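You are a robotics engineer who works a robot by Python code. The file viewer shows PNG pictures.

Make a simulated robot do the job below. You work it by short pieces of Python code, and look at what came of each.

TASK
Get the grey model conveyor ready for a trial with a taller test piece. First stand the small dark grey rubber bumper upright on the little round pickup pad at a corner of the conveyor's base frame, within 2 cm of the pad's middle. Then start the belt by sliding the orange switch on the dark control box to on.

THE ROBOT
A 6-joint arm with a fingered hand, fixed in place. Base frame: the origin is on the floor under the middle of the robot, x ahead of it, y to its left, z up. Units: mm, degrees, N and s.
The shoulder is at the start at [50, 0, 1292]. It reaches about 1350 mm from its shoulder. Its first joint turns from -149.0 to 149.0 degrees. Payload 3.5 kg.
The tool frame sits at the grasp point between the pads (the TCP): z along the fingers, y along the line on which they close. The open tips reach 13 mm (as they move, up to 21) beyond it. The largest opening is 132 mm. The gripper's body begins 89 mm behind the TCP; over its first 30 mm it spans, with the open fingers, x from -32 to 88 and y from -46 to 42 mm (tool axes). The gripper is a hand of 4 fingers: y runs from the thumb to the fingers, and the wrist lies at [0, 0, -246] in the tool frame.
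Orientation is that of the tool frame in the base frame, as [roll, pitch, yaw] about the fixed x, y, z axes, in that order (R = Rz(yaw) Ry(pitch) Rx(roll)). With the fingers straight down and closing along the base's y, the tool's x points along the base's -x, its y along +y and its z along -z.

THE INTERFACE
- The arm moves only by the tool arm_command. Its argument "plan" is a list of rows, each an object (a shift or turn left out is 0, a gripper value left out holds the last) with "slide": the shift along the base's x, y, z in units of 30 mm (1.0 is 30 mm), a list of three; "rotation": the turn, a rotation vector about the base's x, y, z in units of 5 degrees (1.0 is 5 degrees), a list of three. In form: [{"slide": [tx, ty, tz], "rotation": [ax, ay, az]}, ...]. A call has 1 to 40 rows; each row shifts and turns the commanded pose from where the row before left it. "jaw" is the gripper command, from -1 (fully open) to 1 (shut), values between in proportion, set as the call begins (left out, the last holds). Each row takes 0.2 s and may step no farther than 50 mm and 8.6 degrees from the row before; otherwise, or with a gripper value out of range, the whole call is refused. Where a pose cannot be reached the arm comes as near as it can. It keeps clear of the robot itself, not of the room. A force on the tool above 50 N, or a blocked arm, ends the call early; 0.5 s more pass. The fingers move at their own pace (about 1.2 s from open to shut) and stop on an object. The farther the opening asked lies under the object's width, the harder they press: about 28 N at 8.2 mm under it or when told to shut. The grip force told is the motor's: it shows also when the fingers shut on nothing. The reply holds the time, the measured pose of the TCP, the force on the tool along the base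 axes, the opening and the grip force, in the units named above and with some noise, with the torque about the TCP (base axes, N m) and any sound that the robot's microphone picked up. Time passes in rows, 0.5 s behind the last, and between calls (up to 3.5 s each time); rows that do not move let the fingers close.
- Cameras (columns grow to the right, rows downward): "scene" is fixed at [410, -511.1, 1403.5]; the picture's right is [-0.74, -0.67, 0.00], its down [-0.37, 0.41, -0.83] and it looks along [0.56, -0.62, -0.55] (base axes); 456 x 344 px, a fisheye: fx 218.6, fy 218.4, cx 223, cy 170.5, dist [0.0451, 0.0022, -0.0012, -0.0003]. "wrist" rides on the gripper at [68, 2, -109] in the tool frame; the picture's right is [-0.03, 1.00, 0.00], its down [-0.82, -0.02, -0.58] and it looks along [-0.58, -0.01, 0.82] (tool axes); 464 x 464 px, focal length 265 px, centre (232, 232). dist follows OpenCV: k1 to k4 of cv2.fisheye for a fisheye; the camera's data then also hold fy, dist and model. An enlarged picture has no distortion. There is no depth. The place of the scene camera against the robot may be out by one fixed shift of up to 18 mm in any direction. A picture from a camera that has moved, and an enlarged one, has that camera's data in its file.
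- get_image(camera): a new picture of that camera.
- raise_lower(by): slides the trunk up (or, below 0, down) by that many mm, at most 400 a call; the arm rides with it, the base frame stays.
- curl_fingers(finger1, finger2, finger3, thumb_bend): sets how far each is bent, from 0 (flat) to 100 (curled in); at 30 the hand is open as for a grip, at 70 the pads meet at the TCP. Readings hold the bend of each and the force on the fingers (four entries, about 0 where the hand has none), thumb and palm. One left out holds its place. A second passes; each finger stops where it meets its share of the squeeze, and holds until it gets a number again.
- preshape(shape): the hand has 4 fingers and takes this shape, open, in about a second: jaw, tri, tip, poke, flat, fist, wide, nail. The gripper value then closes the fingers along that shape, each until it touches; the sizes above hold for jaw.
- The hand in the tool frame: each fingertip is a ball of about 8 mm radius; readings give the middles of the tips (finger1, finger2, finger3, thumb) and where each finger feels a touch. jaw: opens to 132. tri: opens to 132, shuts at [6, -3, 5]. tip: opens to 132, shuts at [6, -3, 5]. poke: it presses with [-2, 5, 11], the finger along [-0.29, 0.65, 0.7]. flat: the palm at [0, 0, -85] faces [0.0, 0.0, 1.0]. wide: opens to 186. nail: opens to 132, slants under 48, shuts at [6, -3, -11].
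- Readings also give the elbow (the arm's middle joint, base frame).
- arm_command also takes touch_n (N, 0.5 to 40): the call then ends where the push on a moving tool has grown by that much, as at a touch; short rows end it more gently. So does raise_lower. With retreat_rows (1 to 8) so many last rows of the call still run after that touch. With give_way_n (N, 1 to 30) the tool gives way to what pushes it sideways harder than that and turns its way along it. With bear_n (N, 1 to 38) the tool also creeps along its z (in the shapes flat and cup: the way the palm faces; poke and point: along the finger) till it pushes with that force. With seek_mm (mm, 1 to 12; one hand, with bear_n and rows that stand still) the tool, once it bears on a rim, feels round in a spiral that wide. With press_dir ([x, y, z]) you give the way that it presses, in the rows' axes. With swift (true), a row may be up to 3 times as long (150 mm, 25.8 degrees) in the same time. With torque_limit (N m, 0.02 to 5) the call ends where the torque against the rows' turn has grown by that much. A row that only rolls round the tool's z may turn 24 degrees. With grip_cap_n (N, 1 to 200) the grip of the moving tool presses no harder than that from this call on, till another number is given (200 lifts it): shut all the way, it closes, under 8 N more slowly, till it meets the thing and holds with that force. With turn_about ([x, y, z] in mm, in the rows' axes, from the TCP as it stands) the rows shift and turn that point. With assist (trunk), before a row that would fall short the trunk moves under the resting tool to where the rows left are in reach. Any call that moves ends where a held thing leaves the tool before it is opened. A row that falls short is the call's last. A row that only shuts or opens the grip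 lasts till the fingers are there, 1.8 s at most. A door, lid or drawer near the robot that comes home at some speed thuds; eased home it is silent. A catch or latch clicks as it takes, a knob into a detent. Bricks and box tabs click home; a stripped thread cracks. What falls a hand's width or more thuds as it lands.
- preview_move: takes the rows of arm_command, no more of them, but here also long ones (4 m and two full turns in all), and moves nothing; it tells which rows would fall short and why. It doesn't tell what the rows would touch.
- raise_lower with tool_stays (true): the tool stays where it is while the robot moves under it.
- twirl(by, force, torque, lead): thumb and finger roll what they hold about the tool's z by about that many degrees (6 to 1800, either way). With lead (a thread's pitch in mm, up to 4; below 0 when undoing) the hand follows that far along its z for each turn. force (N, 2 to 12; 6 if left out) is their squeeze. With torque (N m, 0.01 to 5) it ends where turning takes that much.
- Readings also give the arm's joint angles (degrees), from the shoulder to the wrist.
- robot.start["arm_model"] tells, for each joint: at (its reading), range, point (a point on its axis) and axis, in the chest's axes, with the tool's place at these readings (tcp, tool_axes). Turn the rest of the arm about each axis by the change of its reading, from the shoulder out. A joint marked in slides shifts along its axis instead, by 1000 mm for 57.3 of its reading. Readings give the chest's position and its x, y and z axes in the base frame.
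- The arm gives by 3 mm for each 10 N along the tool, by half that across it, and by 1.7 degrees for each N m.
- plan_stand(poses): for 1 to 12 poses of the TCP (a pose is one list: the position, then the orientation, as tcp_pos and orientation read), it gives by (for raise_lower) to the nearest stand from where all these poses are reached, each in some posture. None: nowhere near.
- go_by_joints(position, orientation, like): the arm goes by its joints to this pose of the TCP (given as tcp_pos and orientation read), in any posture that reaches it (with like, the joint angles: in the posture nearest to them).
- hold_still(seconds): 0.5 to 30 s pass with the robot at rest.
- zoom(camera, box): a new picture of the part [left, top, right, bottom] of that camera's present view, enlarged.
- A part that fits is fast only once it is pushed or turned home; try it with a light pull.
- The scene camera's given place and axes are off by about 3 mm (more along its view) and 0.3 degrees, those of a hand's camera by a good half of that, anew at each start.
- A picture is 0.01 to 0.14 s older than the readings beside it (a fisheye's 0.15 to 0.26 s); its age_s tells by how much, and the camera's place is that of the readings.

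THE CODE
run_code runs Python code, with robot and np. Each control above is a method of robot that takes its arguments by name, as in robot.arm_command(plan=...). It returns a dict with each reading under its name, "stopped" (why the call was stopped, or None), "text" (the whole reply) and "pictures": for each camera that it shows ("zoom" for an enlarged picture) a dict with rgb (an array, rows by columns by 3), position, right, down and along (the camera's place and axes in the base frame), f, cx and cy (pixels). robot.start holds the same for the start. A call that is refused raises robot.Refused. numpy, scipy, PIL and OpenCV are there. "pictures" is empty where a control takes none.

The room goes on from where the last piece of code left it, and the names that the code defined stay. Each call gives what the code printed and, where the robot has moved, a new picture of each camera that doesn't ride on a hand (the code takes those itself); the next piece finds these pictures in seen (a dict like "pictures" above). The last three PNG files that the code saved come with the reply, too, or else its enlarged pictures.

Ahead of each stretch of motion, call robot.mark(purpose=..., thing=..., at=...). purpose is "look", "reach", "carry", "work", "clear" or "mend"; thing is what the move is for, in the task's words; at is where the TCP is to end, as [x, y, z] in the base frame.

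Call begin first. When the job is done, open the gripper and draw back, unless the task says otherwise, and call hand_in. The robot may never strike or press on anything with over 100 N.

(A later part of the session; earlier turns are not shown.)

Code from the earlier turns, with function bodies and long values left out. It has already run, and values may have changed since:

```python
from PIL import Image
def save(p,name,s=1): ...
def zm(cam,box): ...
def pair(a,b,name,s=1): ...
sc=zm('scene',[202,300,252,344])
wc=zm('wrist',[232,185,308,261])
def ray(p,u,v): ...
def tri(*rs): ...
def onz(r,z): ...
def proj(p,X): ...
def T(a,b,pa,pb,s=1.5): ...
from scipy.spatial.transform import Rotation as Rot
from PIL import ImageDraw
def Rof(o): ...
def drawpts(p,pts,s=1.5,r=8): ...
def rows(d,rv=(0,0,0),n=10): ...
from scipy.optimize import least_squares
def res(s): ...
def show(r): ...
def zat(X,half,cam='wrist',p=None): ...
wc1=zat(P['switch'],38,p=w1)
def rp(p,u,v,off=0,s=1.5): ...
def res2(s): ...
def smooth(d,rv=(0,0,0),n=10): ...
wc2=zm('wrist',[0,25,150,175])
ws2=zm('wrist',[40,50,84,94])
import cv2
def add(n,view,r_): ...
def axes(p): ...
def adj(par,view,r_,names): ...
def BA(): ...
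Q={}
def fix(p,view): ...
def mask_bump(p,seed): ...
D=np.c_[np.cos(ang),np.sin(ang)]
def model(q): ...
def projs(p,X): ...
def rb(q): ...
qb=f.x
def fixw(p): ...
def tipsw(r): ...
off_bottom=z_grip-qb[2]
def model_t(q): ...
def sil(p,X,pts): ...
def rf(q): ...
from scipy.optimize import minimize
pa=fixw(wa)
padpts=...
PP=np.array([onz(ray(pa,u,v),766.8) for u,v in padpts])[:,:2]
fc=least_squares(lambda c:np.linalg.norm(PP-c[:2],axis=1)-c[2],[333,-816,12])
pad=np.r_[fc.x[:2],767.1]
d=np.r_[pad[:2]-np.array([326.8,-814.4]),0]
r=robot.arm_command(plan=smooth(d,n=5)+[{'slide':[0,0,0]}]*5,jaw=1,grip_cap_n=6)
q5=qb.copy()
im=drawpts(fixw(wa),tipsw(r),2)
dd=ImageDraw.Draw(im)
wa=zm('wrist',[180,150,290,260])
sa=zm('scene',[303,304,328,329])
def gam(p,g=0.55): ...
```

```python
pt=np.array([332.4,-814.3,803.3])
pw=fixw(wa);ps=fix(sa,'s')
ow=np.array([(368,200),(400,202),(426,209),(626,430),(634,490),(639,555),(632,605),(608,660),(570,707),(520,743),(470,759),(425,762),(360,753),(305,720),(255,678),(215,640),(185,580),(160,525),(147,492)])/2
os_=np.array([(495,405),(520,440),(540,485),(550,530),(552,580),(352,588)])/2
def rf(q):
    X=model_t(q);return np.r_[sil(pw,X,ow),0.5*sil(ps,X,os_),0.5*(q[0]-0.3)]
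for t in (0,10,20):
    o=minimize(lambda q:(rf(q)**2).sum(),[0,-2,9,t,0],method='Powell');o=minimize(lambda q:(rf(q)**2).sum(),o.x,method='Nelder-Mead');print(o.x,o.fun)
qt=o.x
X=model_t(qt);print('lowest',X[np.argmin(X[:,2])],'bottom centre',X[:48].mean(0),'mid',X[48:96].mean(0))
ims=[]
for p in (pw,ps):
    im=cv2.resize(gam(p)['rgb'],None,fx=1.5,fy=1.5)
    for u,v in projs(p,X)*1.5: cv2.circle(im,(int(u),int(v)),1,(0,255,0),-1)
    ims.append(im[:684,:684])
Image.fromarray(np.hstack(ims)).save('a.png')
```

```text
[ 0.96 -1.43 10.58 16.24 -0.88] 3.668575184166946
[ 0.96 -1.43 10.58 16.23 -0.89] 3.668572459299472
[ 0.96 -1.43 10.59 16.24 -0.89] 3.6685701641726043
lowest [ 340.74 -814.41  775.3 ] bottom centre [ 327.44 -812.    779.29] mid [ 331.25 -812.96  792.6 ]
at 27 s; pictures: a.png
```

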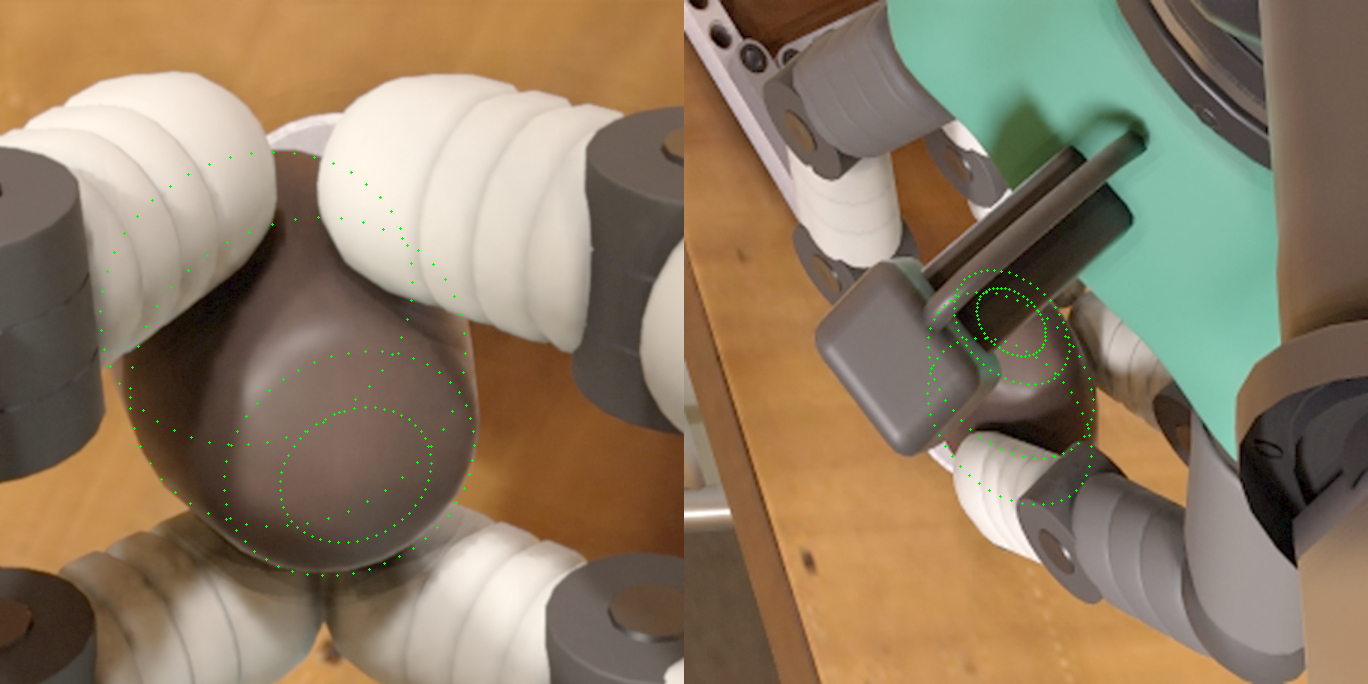

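```python
Rt=Rof(r['orientation'])
Rq=Rot.from_rotvec(np.radians([15.5,-0.9,0]))
a=Rt@Rq.apply([0,0,-1]);ax=np.cross(a,[0,0,1]);th=np.arcsin(np.linalg.norm(ax));ax/=np.linalg.norm(ax)
bot_t=qt[:3]+Rq.apply([0,0,14])
Rn=Rot.from_rotvec(ax*th).as_matrix()@Rt
tgt=pad-Rn@bot_t;print('axis',ax,np.degrees(th),'tcp at touch',tgt)
n=7;t=np.linspace(0,1,n+1);s=0.5-0.5*np.cos(np.pi*t)
zs=[(Rot.from_rotvec(ax*th*k).as_matrix()@Rt@np.array([0,0,246.4]))[2] for k in s]
dxy=tgt[:2]-pt[:2]
plan=[{'slide':[float(dxy[0]*(s[i+1]-s[i])/30),float(dxy[1]*(s[i+1]-s[i])/30),float((zs[i+1]-zs[i])/30)],'rotation':[float(v) for v in ax*np.degrees(th)*(s[i+1]-s[i])/5]} for i in range(n)]
pv=robot.preview_move(plan=plan)['text'];print(pv,dxy,zs[-1]-zs[0])
if pv.startswith('every'):
    robot.mark(purpose='mend',thing='small dark grey rubber bumper',at=[float(v) for v in tgt])
    r=robot.arm_command(plan=plan);print(r['text'])
    wa=zm('wrist',[160,130,310,280]);sa=zm('scene',[298,299,333,334])
    pt=np.array(r['tcp_pos']);Rt=Rof(r['orientation']);X=model_t(qt);print('bottom',X[:48].mean(0),X[:48,2].min(),X[:48,2].max())
    padc=np.c_[pad[0]+12*D[:,0],pad[1]+12*D[:,1],np.full(48,pad[2])]
    ims=[]
    for p in (fixw(wa),fix(sa,'s')):
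        im=cv2.resize(gam(p)['rgb'],None,fx=1.5,fy=1.5)
        for u,v in projs(p,X)*1.5: cv2.circle(im,(int(u),int(v)),1,(0,255,0),-1)
        for u,v in projs(p,padc)*1.5: cv2.circle(im,(int(u),int(v)),1,(255,0,0),-1)
        ims.append(im[:684,:684])
    Image.fromarray(np.hstack(ims)).save('a.png')
```

```text
axis [-0.24 -0.97  0.  ] 15.738459426406338 tcp at touch [ 331.24 -814.43  791.67]
every row is in reach
fingertips at the last pose, as now bent (base frame): [[345.0, -799.0, 810.0], [334.0, -833.0, 810.0], [320.0, -829.0, 807.0], [329.0, -793.0, 804.0]] [-1.16 -0.13] 8.988482366896676
time: 29.1
tcp_pos: [332.3, -812.6, 811.0]
orientation: [164.4, -0.6, 72.3]
contact_force: [-0.3, 0.3, 0.6]
wrist_torque: [-0.02, 0.0, 0.02]
finger_gap: 3.4
grip_force: 4.2
shape: jaw
bend: [71.0, 71.0, 70.0, 69.0]
finger forces: [2.7, 0.1, 5.3, 0.0, 3.6, 0.1]
fingertips: [[18.1, 5.1, 4.0], [-18.2, 5.9, 4.3], [-17.9, -7.5, 3.5], [18.6, -8.6, 5.3]]
touch: [[13.3, 4.1, 5.6], -, [-14.3, -5.3, 6.9], [13.6, -7.4, 4.9]]
joint angles: [74.6, 0.0, 9.9, 9.9, 13.4, -82.1, -57.7]
elbow: [243.9, -696.9, 1047.6]
joints allow a turn about the tool's z of: [230.0, -110.0]
trunk travel left (down, up): [-714.0, 256.0]
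chest position: [0.0, -0.7, 1049.7]
chest axes: [[1.0, 0.0, 0.0001], [0.0, 1.0, -0.0001], [-0.0001, 0.0001, 1.0]]
bottom [ 333.86 -812.05  786.43] 786.2601313712586 786.602418966033
at 29 s; pictures: scene, a.png
```

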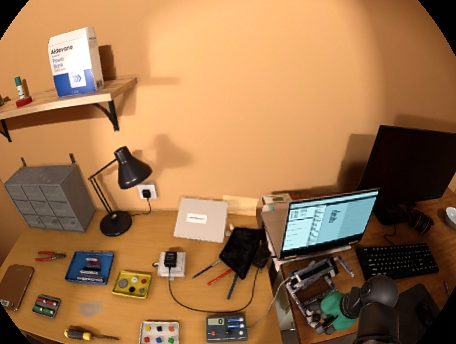

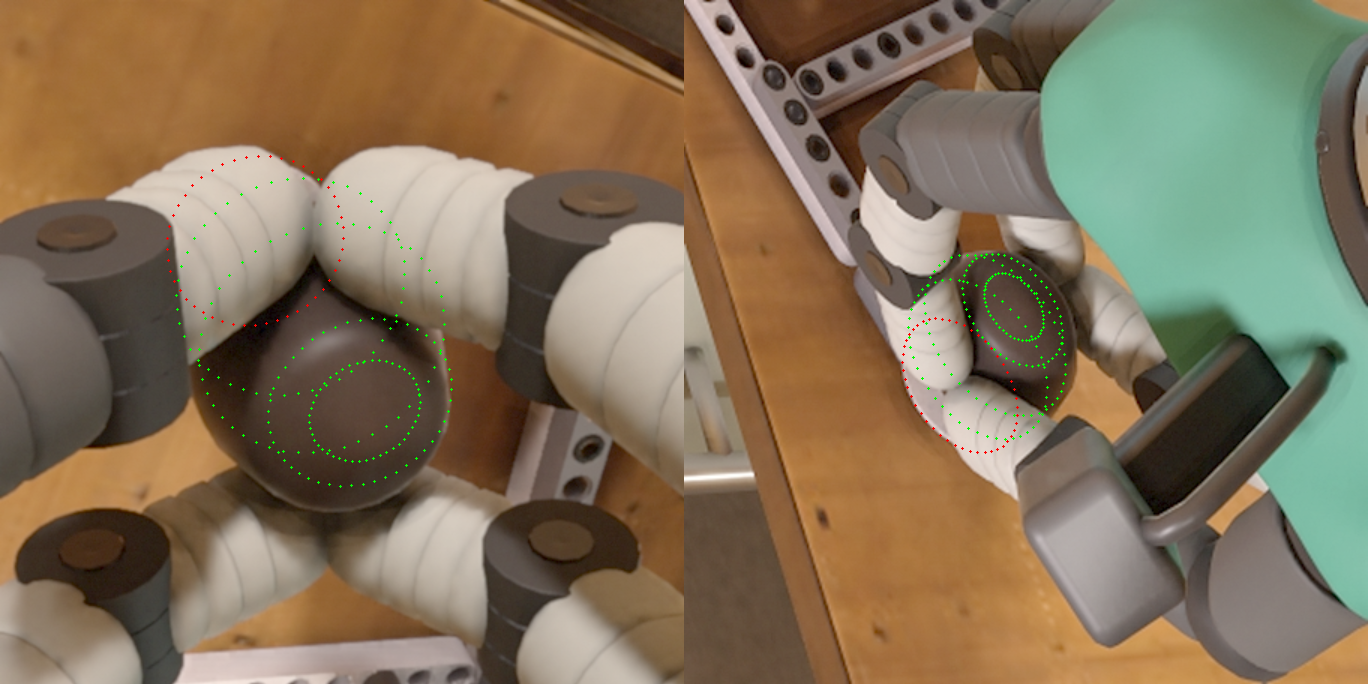

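```python
wa=zm('wrist',[185,165,285,265]);sa=zm('scene',[305,307,323,325])
save(gam(wa),'a.png',2);save(gam(sa),'b.png',2)
```

```text
at 29 s; pictures: a.png, b.png
```

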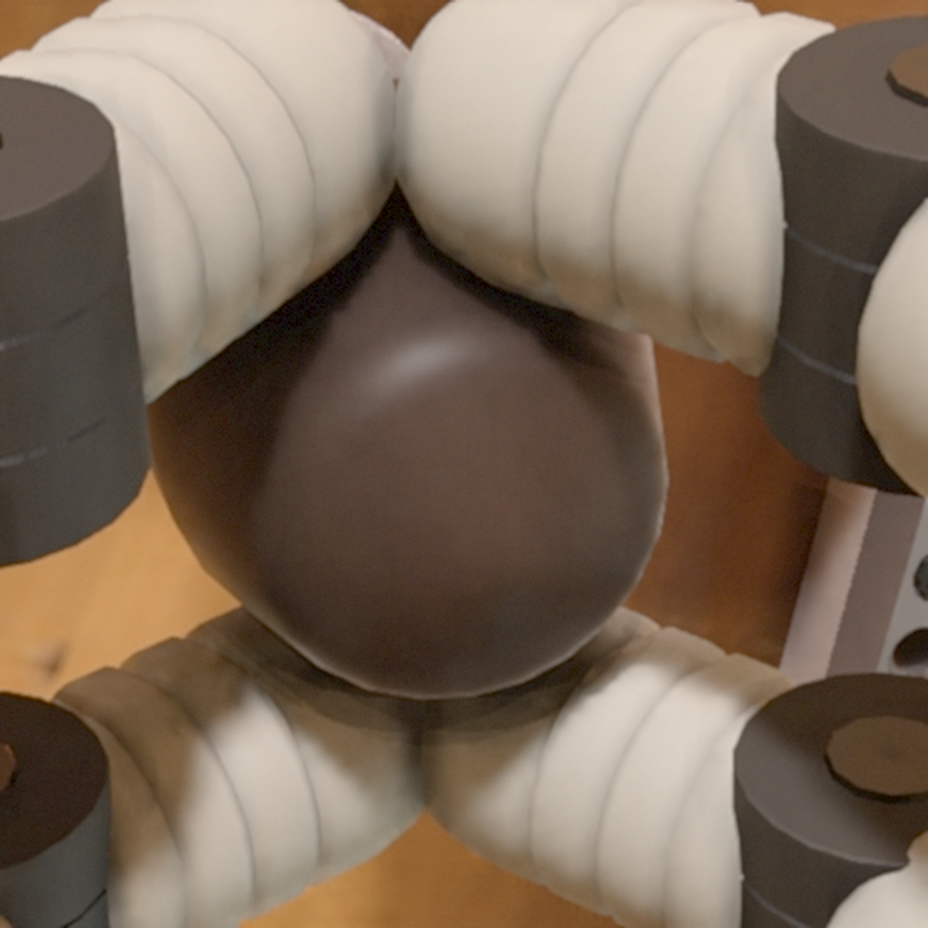

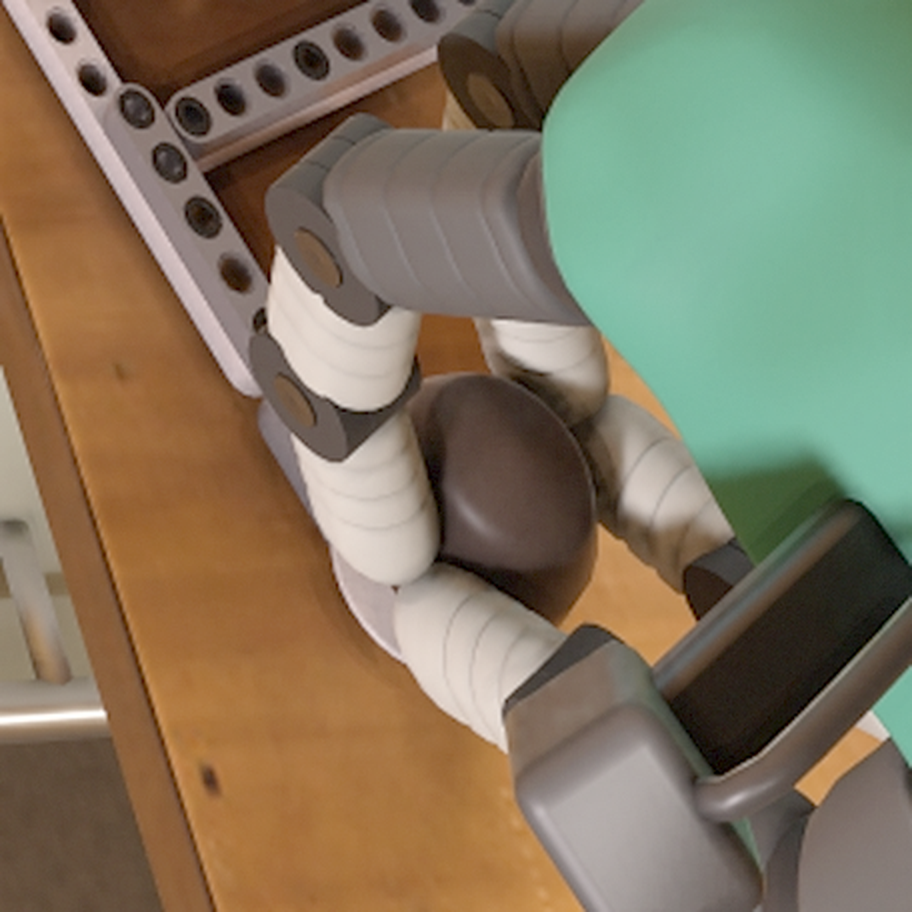

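```python
pw=fixw(wa);ps=fix(sa,'s')
ow=np.array([(651,338),(660,410),(668,480),(661,530),(640,575),(600,630),(550,670),(490,693),(430,699),(360,688),(300,655),(245,606),(205,568),(172,520),(154,475)])/2
os_=np.array([(425,379),(465,373),(510,381),(545,403),(577,443),(594,490),(597,540),(590,580),(560,625)])/2
def rf(q):
    X=model_t(q);return np.r_[sil(pw,X,ow),0.7*sil(ps,X,os_),0.3*(q[0]-0.3)]
for t in (5,12,20):
    o=minimize(lambda q:(rf(q)**2).sum(),[0,-2,9,t,0],method='Powell');o=minimize(lambda q:(rf(q)**2).sum(),o.x,method='Nelder-Mead');print(o.x,o.fun)
qt=o.x
X=model_t(qt);print('lowest',X[np.argmin(X[:,2])],'bottom centre',X[:48].mean(0),'mid',X[48:96].mean(0),'up',(X[-48:].mean(0)-X[:48].mean(0))/29, 'pad',pad)
ims=[]
for p in (pw,ps):
    im=cv2.resize(gam(p)['rgb'],None,fx=1.5,fy=1.5)
    for u,v in projs(p,X)*1.5: cv2.circle(im,(int(u),int(v)),1,(0,255,0),-1)
    for u,v in projs(p,padc)*1.5: cv2.circle(im,(int(u),int(v)),1,(255,0,0),-1)
    ims.append(im[:684,:684])
Image.fromarray(np.hstack(ims)).save('a.png')
```

```text
[-0.03 -1.85  6.73 13.66 -4.26] 1.6360125635604186
[-0.03 -1.85  6.73 13.66 -4.26] 1.6360165668470763
[-0.03 -1.85  6.73 13.66 -4.26] 1.6360145913311697
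lowest [ 329.66 -799.78  789.05] bottom centre [ 332.52 -813.55  790.05] mid [ 332.34 -812.58  803.9 ] up [-0.01  0.07  1.  ] pad [ 332.97 -813.8   767.1 ]
at 29 s; pictures: a.png
```

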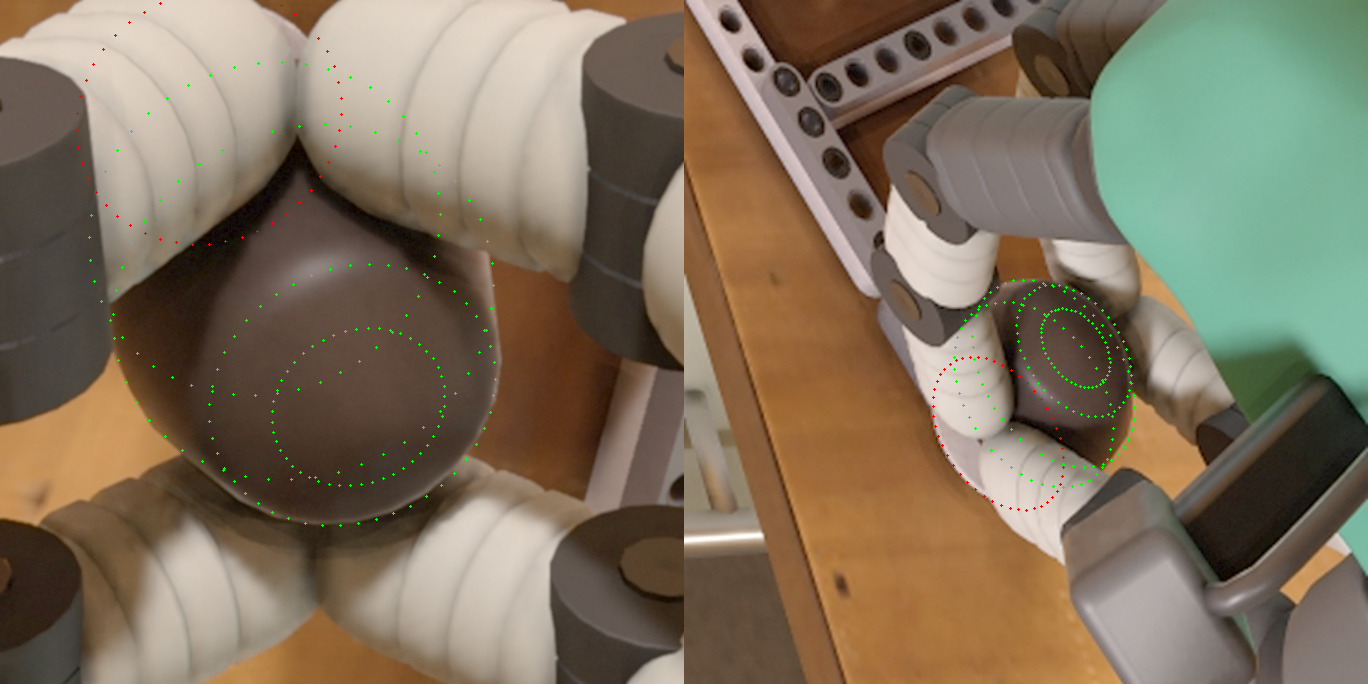

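```python
robot.mark(purpose='mend',thing='small dark grey rubber bumper',at=[332.3,-813,788])
r=robot.raise_lower(by=-25,touch_n=2.2);print(r['text'])
wa=zm('wrist',[160,130,310,280]);sa=zm('scene',[298,302,333,337])
pair(gam(wa),gam(sa),'a.png',1.5)
```

```text
time: 31.2
tcp_pos: [331.7, -812.9, 791.0]
orientation: [164.5, -0.6, 72.2]
contact_force: [0.1, 0.2, 0.9]
wrist_torque: [0.04, -0.05, -0.01]
finger_gap: 3.3
grip_force: 3.9
shape: jaw
bend: [71.0, 71.0, 71.0, 69.0]
finger forces: [3.7, 2.9, 5.5, 0.0, 3.9, 0.1]
fingertips: [[18.1, 5.1, 4.0], [-18.2, 5.9, 4.3], [-17.9, -7.4, 4.0], [18.6, -8.4, 5.2]]
touch: [[13.9, 3.0, 4.5], [-14.5, 1.8, 4.1], [-13.3, -4.0, 5.9], [13.9, -5.7, 4.8]]
joint angles: [74.6, 0.0, 9.9, 9.9, 13.4, -82.2, -57.7]
elbow: [236.8, -701.2, 1026.7]
trunk travel left (down, up): [-693.0, 277.0]
chest position: [-0.1, 0.9, 1027.3]
chest axes: [[1.0, 0.0, 0.0001], [0.0, 1.0, -0.0001], [-0.0001, 0.0001, 1.0]]
stopped: the force on the tool changed by as much as was asked; the commanded pose is now the measured one
at 31 s; pictures: scene, a.png
```

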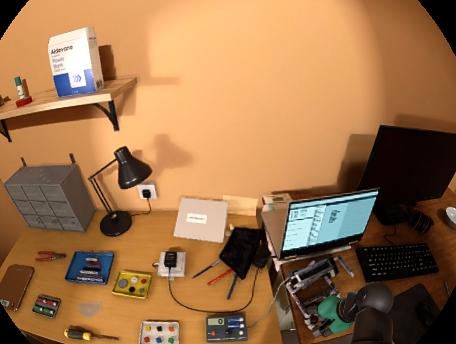

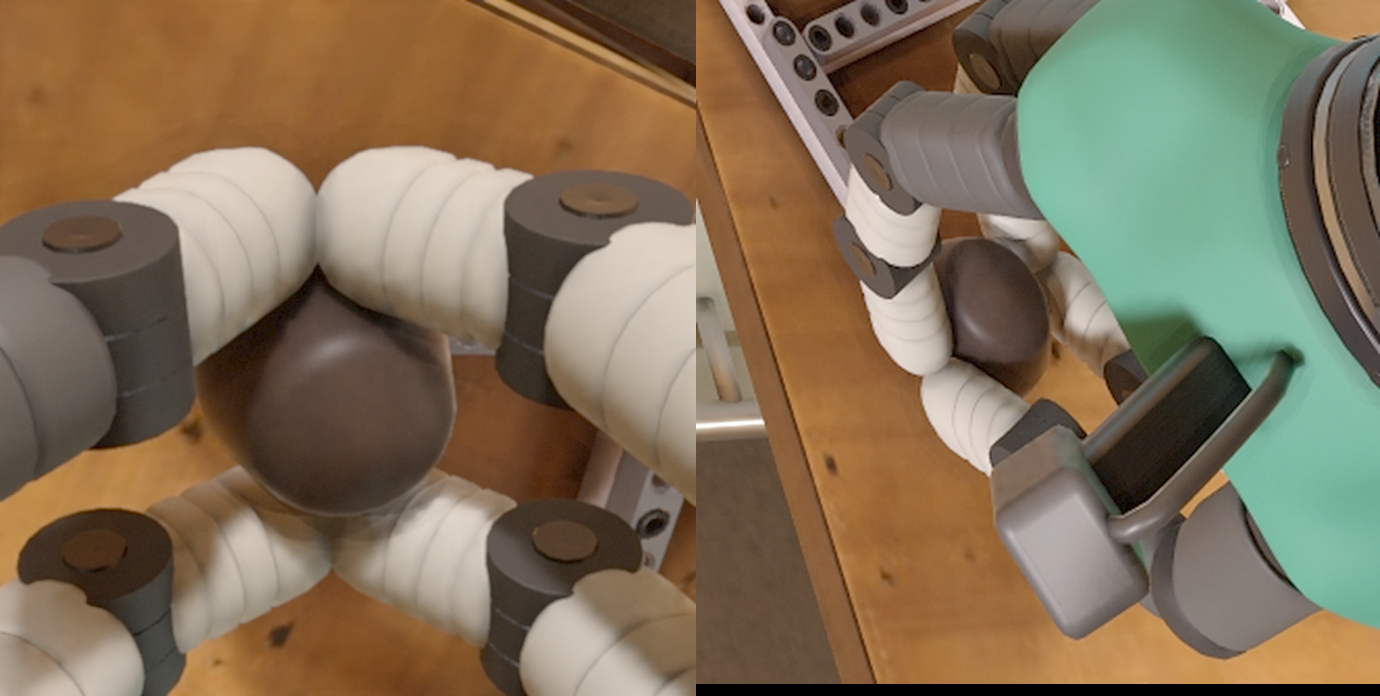

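```python
robot.mark(purpose='clear',thing='small dark grey rubber bumper',at=[332,-813,791])
r=robot.curl_fingers(finger2=58,thumb_bend=58);print(r['text'])
wa=zm('wrist',[160,130,310,280]);sa=zm('scene',[298,302,333,337])
pair(gam(wa),gam(sa),'a.png',1.5)
```

```text
time: 32.2
tcp_pos: [331.7, -813.0, 791.1]
orientation: [164.5, -0.6, 72.2]
contact_force: [0.3, -0.4, 1.8]
mean force: [-0.09, 0.35, 0.78]
wrist_torque: [-0.07, -0.04, -0.01]
finger_gap: 5.2
grip_force: 4.0
shape: fingers
bend: [71.0, 69.0, 70.0, 64.0]
finger forces: [3.8, 0.1, 3.6, 0.0, 0.0, 0.0]
fingertips: [[18.4, 5.1, 4.2], [-17.7, 10.1, 4.2], [-18.1, -8.2, 4.6], [19.3, -14.3, 3.6]]
touch: [[13.0, 3.5, 4.4], -, [-12.4, -5.7, 5.8], -]
joint angles: [74.6, 0.0, 9.9, 9.9, 13.4, -82.2, -57.7]
elbow: [236.8, -701.2, 1026.7]
trunk travel left (down, up): [-693.0, 277.0]
chest position: [-0.2, 0.9, 1027.3]
chest axes: [[1.0, 0.0, 0.0001], [0.0, 1.0, -0.0001], [-0.0001, 0.0001, 1.0]]
at 32 s; pictures: scene, a.png
```

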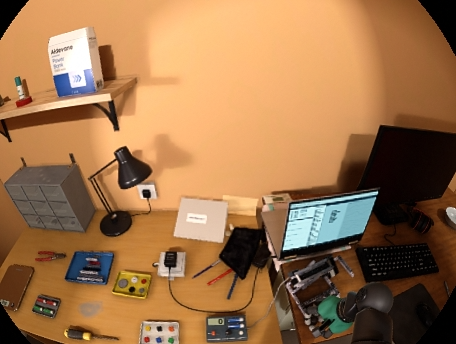

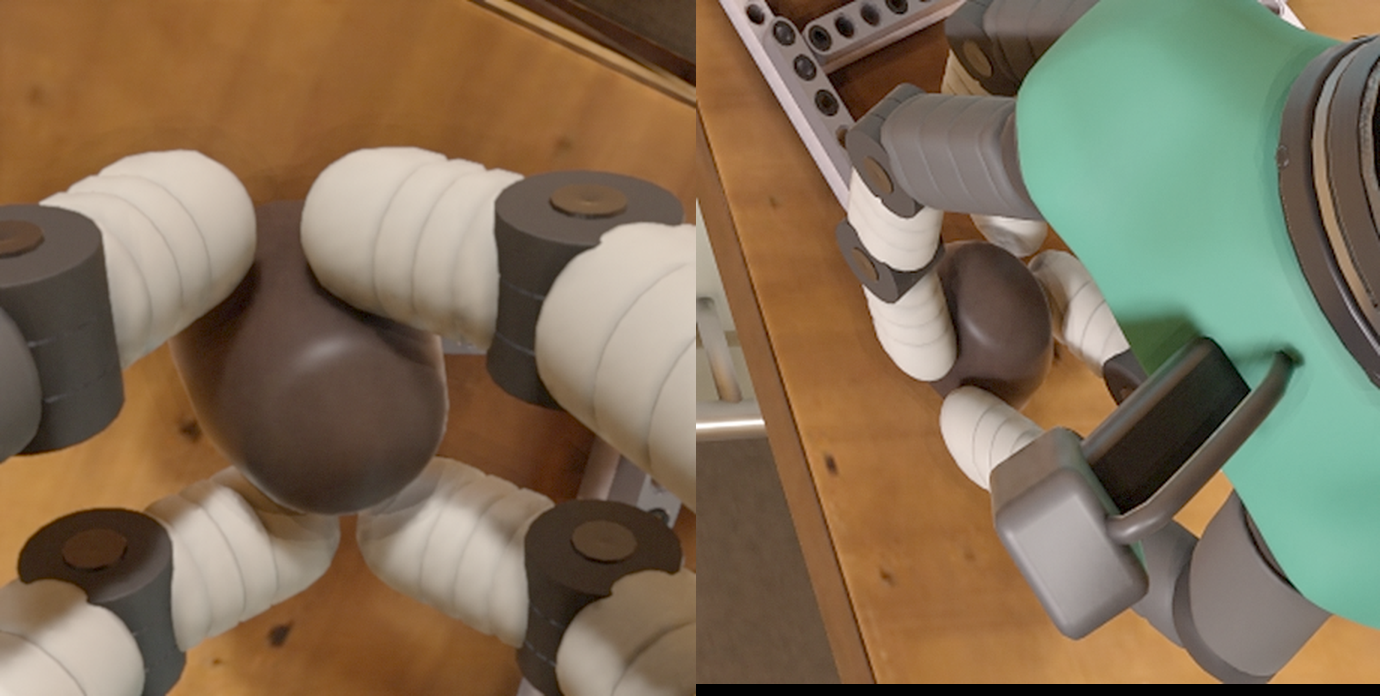

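```python
r=robot.hold_still(seconds=1.5);print(r['text'])
ft=np.array(r['fingertips'])
if ft[1,1]>15 and ft[3,1]<-18 and r['finger forces'][1]<0.4 and r['finger forces'][4]<0.4:
    r=robot.curl_fingers(finger1=58,finger3=58);print(r['text'])
wa=zm('wrist',[160,130,310,280]);sa=zm('scene',[298,302,333,337])
pair(gam(wa),gam(sa),'a.png',1.5)
```

```text
time: 33.7
tcp_pos: [331.7, -813.0, 791.0]
orientation: [164.5, -0.6, 72.3]
contact_force: [-0.1, -1.2, 1.4]
mean force: [-0.19, -0.08, 1.54]
wrist_torque: [0.02, 0.01, 0.01]
finger_gap: 5.9
grip_force: 4.2
shape: fingers
bend: [71.0, 69.0, 70.0, 64.0]
finger forces: [3.8, 0.0, 3.8, 0.0, 0.0, 0.0]
fingertips: [[18.4, 5.1, 4.2], [-18.0, 11.0, 4.5], [-18.1, -8.2, 4.6], [19.9, -15.4, 3.8]]
touch: [[12.7, 2.8, 4.7], -, [-13.0, -6.3, 5.7], -]
joint angles: [74.6, 0.0, 9.9, 9.9, 13.4, -82.2, -57.7]
elbow: [236.8, -701.2, 1026.7]
trunk travel left (down, up): [-693.0, 277.0]
chest position: [-0.1, 0.9, 1027.3]
chest axes: [[1.0, 0.0, 0.0001], [0.0, 1.0, -0.0001], [-0.0001, 0.0001, 1.0]]
at 34 s; pictures: scene, a.png
```

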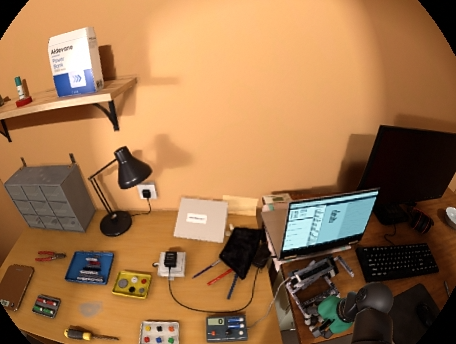

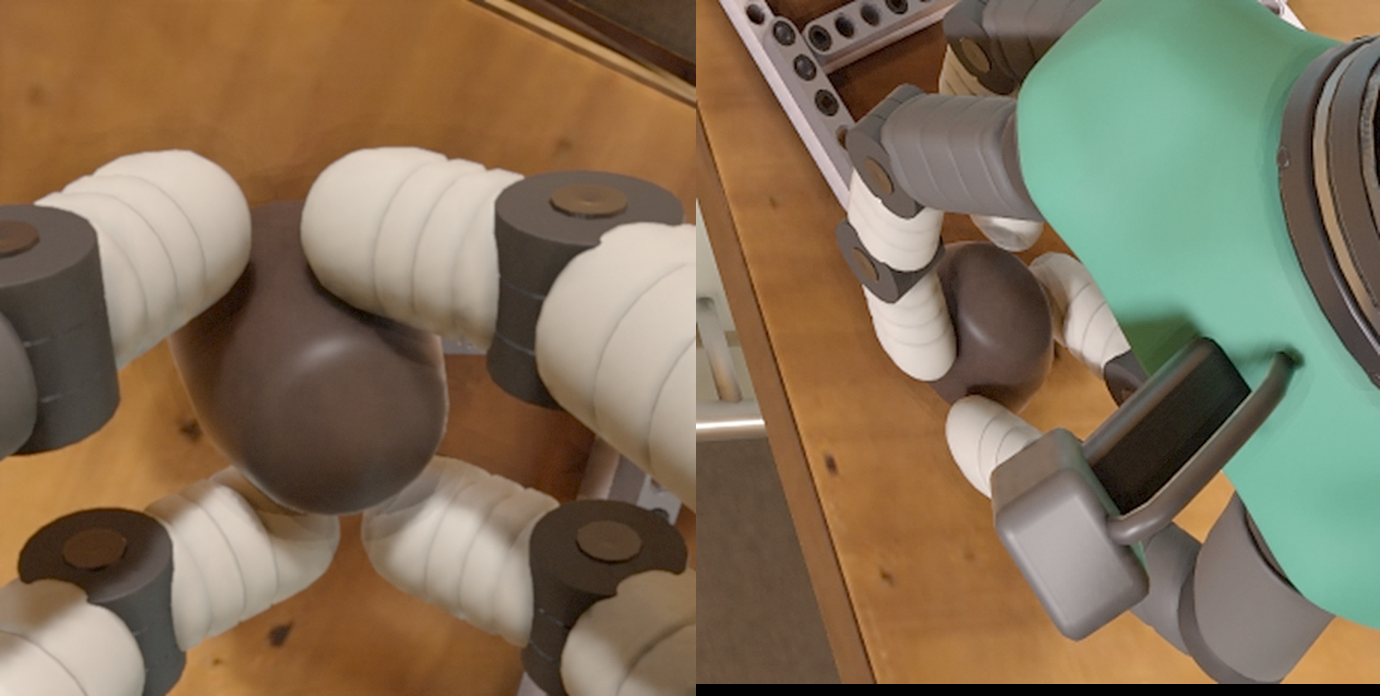

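```python
r=robot.curl_fingers(finger2=52,thumb_bend=52);print(r['text'])
wa=zm('wrist',[160,130,310,280]);sa=zm('scene',[298,302,333,337])
pair(gam(wa),gam(sa),'a.png',1.5)
```

```text
time: 34.8
tcp_pos: [331.6, -813.0, 791.1]
orientation: [164.5, -0.6, 72.3]
contact_force: [-0.9, 0.1, 1.9]
mean force: [-0.16, -0.1, 1.85]
wrist_torque: [-0.01, -0.02, 0.05]
finger_gap: 19.9
grip_force: 3.8
shape: fingers
bend: [71.0, 65.0, 70.0, 57.0]
finger forces: [3.7, 0.1, 3.6, 0.0, 0.0, 0.0]
fingertips: [[18.3, 6.0, 4.5], [-17.5, 16.7, 4.6], [-18.1, -8.2, 4.6], [18.8, -29.2, 6.5]]
touch: [[12.7, 3.0, 5.3], -, [-12.4, -6.0, 5.9], -]
joint angles: [74.6, 0.0, 9.9, 9.9, 13.4, -82.2, -57.7]
elbow: [236.8, -701.2, 1026.7]
trunk travel left (down, up): [-693.0, 277.0]
chest position: [-0.2, 0.9, 1027.3]
chest axes: [[1.0, 0.0, 0.0001], [0.0, 1.0, -0.0002], [-0.0001, 0.0002, 1.0]]
at 35 s; pictures: scene, a.png
```

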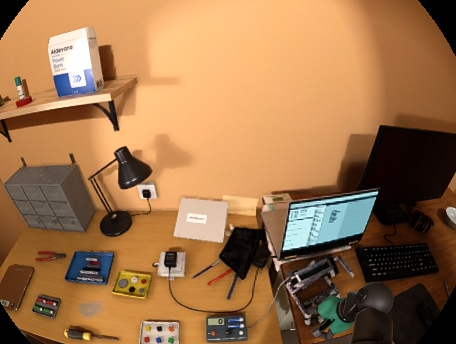

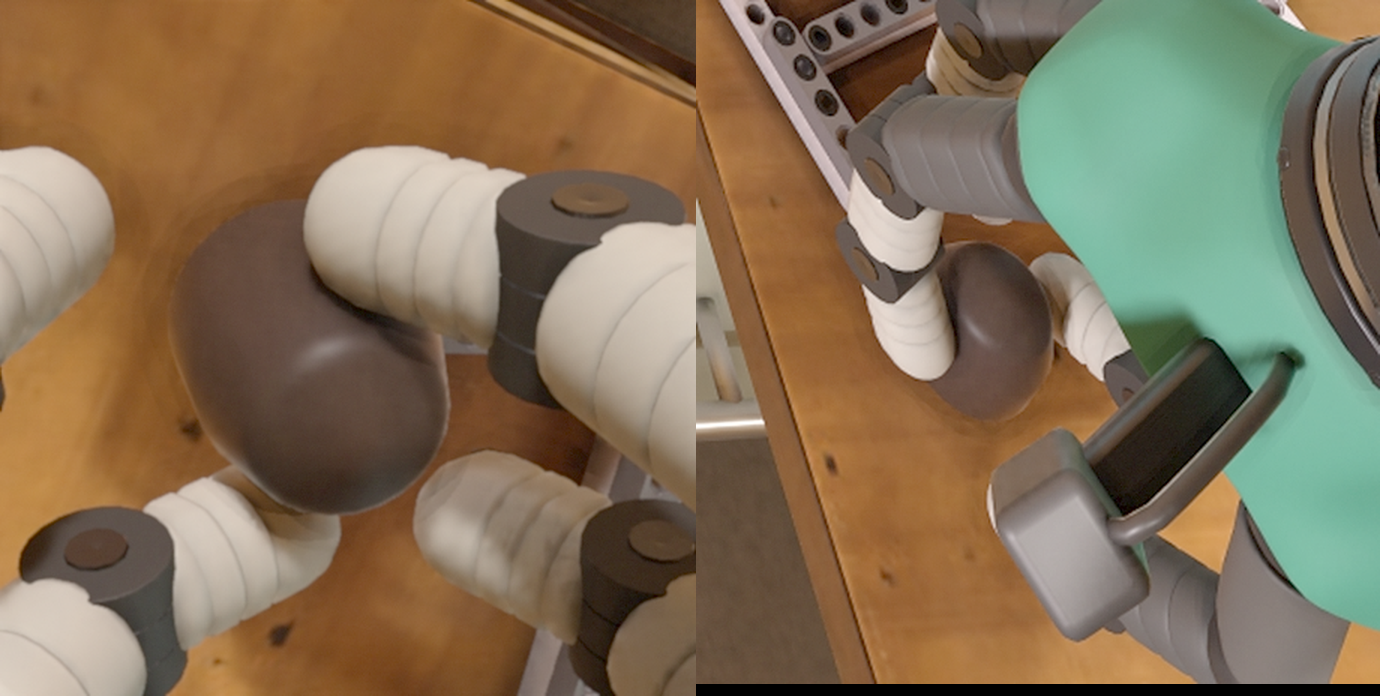

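```python
r=robot.curl_fingers(finger1=52,finger3=52);print(r['text'])
wa=zm('wrist',[140,110,330,300]);sa=zm('scene',[298,302,333,337])
pair(gam(wa),gam(sa),'a.png',1.5)
```

```text
time: 36.1
tcp_pos: [331.8, -813.1, 790.9]
orientation: [164.5, -0.6, 72.2]
contact_force: [-0.4, 0.0, -0.4]
mean force: [-0.07, -0.02, 0.99]
wrist_torque: [0.0, -0.01, 0.0]
finger_gap: 33.4
grip_force: 0.0
shape: fingers
bend: [69.0, 59.0, 68.0, 52.0]
finger forces: [0.0, 0.1, 0.0, 0.0, 0.1, 0.1]
fingertips: [[18.3, 11.2, 4.7], [-17.8, 24.8, 5.7], [-17.7, -11.3, 3.7], [18.7, -37.3, 5.7]]
joint angles: [74.6, 0.0, 9.9, 9.9, 13.3, -82.2, -57.7]
elbow: [236.8, -701.2, 1026.7]
trunk travel left (down, up): [-693.0, 277.0]
chest position: [-0.1, 0.8, 1027.3]
chest axes: [[1.0, 0.0, 0.0], [0.0, 1.0, 0.0], [0.0, 0.0, 1.0]]
at 36 s; pictures: scene, a.png
```

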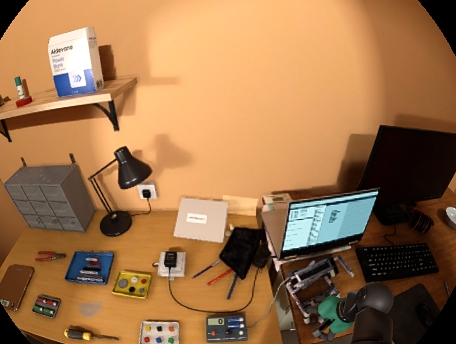

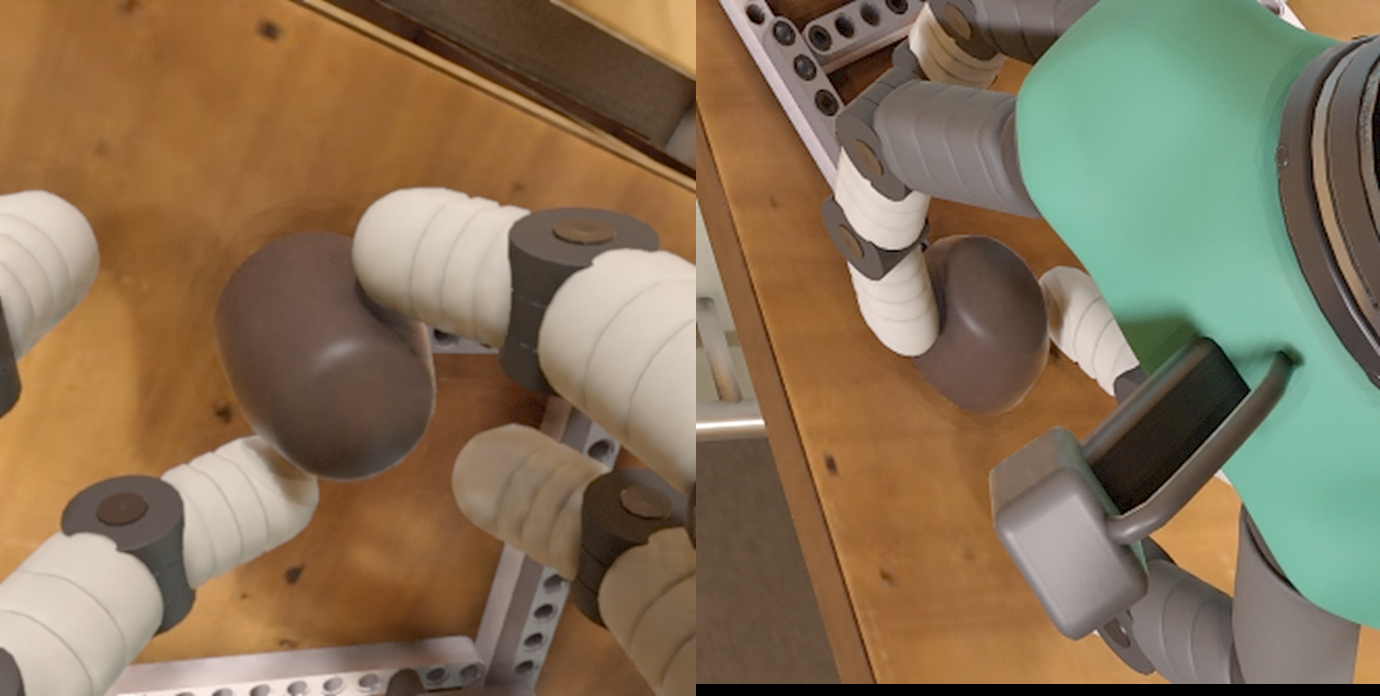

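```python
robot.mark(purpose='clear',thing='small dark grey rubber bumper',at=[332,-813,836])
r=robot.arm_command(plan=[{'slide':[0,0,0]}],jaw=0.1);show(r)
ft=np.array(r['fingertips'])
if np.abs(ft[:,1]).min()>20 and max(r['finger forces'])<0.5:
    r=robot.raise_lower(by=45);show(r)
wa=zm('wrist',[140,90,330,280]);sa=zm('scene',[298,302,333,337])
pair(gam(wa),gam(sa),'a.png',1.5)
```

```text
time 36.8
stopped None
tcp_pos [331.8, -813.1, 790.9]
orientation [164.5, -0.6, 72.2]
contact_force [-0.4, 0.6, 0.4]
wrist_torque [0.0, -0.01, -0.02]
finger_gap 58.4
grip_force 0.0
bend [52.0, 52.0, 52.0, 52.0]
finger forces [0.1, 0.0, 0.0, 0.0, 0.1, 0.0]
fingertips [[17.4, 36.2, 6.7], [-17.6, 37.1, 4.5], [-18.2, -37.5, 5.1], [18.7, -37.3, 5.7]]
joint angles [74.6, 0.0, 9.9, 9.9, 13.3, -82.2, -57.7]
time 37.9
stopped None
tcp_pos [332.3, -813.6, 835.2]
orientation [164.5, -0.6, 72.2]
contact_force [0.6, 0.4, 0.3]
wrist_torque [0.02, -0.03, 0.01]
finger_gap 58.7
grip_force 0.0
bend [52.0, 52.0, 52.0, 52.0]
finger forces [0.1, 0.0, 0.1, 0.0, 0.1, 0.0]
fingertips [[18.3, 36.7, 5.1], [-17.6, 37.1, 4.5], [-18.2, -37.5, 5.1], [18.7, -37.3, 5.7]]
joint angles [74.6, 0.0, 9.9, 9.9, 13.3, -82.2, -57.7]
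at 38 s; pictures: scene, a.png
```

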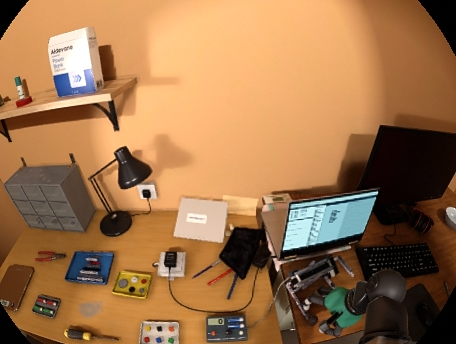

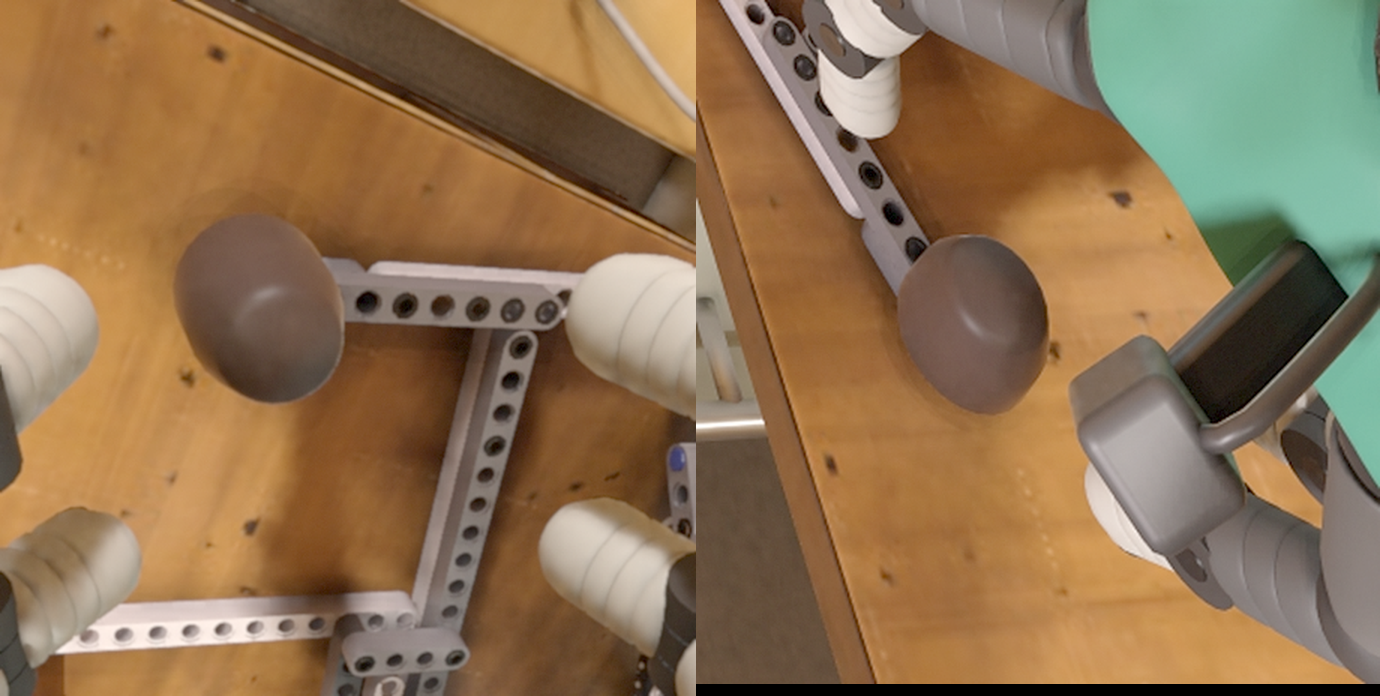

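```python
pw=fixw(wa);ps=fix(sa,'s')
ow=np.array([(255,214),(290,224),(315,250),(335,285),(344,320),(338,362),(315,392),(278,403),(245,396),(212,372),(187,338),(175,295),(183,255),(212,225)])/1.5
os_=(np.array([(968,235),(1005,243),(1033,272),(1047,310),(1046,355),(1030,390),(995,413),(960,407),(925,382),(903,345),(898,305),(912,270),(935,243)])-[696,0])/1.5
def model_w(q): return Rot.from_rotvec(np.radians([q[3],q[4],0])).apply(model(np.r_[0,0,0,qb[3:]]))+q[:3]
o=minimize(lambda q:(np.r_[sil(pw,model_w(q),ow),0.7*sil(ps,model_w(q),os_)]**2).sum(),[333,-814,767,0,0],method='Powell');print('bumper',o.x,o.fun,'pad',pad)
# switch
A=fix(ws2,'w2');B=fix(wc1,'w1');C_=fix(sc,'s');E=fix(wc,'w0')
ztop=660.6
for uv in [(561,143),(618,203),(239,560),(296,613)]: print('rail',onz(rp(A,*uv),ztop))
u1=Q['lcd br']-Q['lcd bl'];u1[2]=0;u1/=np.linalg.norm(u1);print('slide dir',u1,np.degrees(np.arctan2(u1[1],u1[0])))
v1=np.array([-u1[1],u1[0],0])
def box(q):
    c=np.array([q[0],q[1],0]);pts=[]
    for a in(-1,1):
        for b in(-1,1):
            for z,k in((ztop+1,0),(q[4]-1.2,0),(q[4],1.2)):
                pts.append(c+a*(q[2]-k)*u1+b*(q[3]-k-0.8)*v1+[0,0,z]);pts.append(c+a*(q[2]-k-0.8)*u1+b*(q[3]-k)*v1+[0,0,z])
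    return np.array(pts)
oA=np.array([(193,355),(205,322),(243,280),(290,268),(365,266),(420,312),(490,381),(521,428),(510,460),(470,508),(420,520),(365,528),(340,518),(290,471),(205,382)])/1.5
oB=np.array([(304,293),(325,275),(347,265),(370,279),(382,305),(389,332),(380,346),(343,365),(320,353),(309,325)])/1.5
oC=np.array([(168,462),(183,454),(197,458),(199,490),(199,520),(185,528),(170,522),(167,490)])/1.5
o=minimize(lambda q:(np.r_[sil(A,box(q),oA),sil(B,box(q),oB),sil(C_,box(q),oC)]**2).sum(),[550,-632,4,8,673],method='Powell');qs=o.x;print('switch',qs,o.fun)
sw=np.array([qs[0],qs[1],0]);print('speed knob along/across',(Q['knob']-sw)@u1,(Q['knob']-sw)@v1)
for uv in [(561,143),(239,560)]: print('rail along',(onz(rp(A,*uv),ztop)-sw)@u1)
print('box edge along',(onz(rp(fix(wc2,'w2'),357,47,0,2),ztop)-sw)@u1)
```

```text
bumper [ 333.21 -813.49  767.66    2.31    0.28] 7.594396468339632 pad [ 332.97 -813.8   767.1 ]
rail [ 561.55 -618.53  660.6 ]
rail [ 564.25 -621.22  660.6 ]
rail [ 536.99 -643.2   660.6 ]
rail [ 539.75 -645.8   660.6 ]
slide dir [-0.71 -0.71  0.  ] -135.072690083449
switch [ 550.5  -632.13    3.83    5.78  674.99] 2.1409491223188675
speed knob along/across 47.622771981338445 -2.0780520673083847
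rail along -17.42134443121647
rail along 17.390035933337376
box edge along -22.418061883051607
at 38 s; pictures: none, as the robot has not moved
```

```python
def level_move(r,xy,ori,n):
    Ra=Rof(r['orientation']);rv=Rot.from_matrix(Rof(ori)@Ra.T).as_rotvec()
    t=np.linspace(0,1,n+1);s=0.5-0.5*np.cos(np.pi*t)
    zs=[(Rot.from_rotvec(rv*k).as_matrix()@Ra@np.array([0,0,246.4]))[2] for k in s]
    dxy=np.array(xy)-np.array(r['tcp_pos'][:2])
    return [{'slide':[float(dxy[0]*(s[i+1]-s[i])/30),float(dxy[1]*(s[i+1]-s[i])/30),float((zs[i+1]-zs[i])/30)],'rotation':[float(v) for v in np.degrees(rv)*(s[i+1]-s[i])/5]} for i in range(n)]
start=sw-36*u1;print(start)
plan=level_move(r,start[:2],[180,0,45],13)
pv=robot.preview_move(plan=plan)['text'];print(pv)
if pv.startswith('every'):
    robot.mark(purpose='reach',thing='orange switch on the dark control box',at=[float(start[0]),float(start[1]),676.5])
    r=robot.arm_command(plan=plan,jaw=1);show(r)
    wq=robot.get_image(camera='wrist')['pictures']['wrist']
    wqz=zat([550,-632,668],60,p=wq)
    im=drawpts(fixw(wqz),[Q['knob'],Q['lcd bl'],Q['lcd br']],2,r=1.5);dd=ImageDraw.Draw(im)
    for u,v in projs(fixw(wqz),box(qs))*2: dd.ellipse([u-2,v-2,u+2,v+2],fill=(0,255,0))
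    im.save('b.png');save(wq,'a.png',2)
```

```text
[ 575.99 -606.7     0.  ]
every row is in reach
fingertips at the last pose, as now bent (base frame): [[615.0, -620.0, 821.0], [589.0, -645.0, 821.0], [537.0, -593.0, 821.0], [562.0, -566.0, 820.0]]
time 40.8
stopped None
tcp_pos [575.2, -605.4, 827.0]
orientation [-179.9, -0.2, 45.2]
contact_force [-0.4, -0.5, 1.0]
wrist_torque [-0.04, 0.0, 0.0]
finger_gap 0.0
grip_force 6.4
bend [70.0, 71.0, 71.0, 70.0]
finger forces [0.0, 0.1, 0.0, 0.0, 0.0, 0.1]
fingertips [[18.8, 8.2, 5.7], [-17.3, 6.1, 5.3], [-18.2, -6.1, 4.5], [19.3, -4.3, 5.4]]
joint angles [49.1, 0.0, 9.3, 9.3, 0.2, -90.1, -4.3]
at 41 s; pictures: scene, b.png, a.png
```

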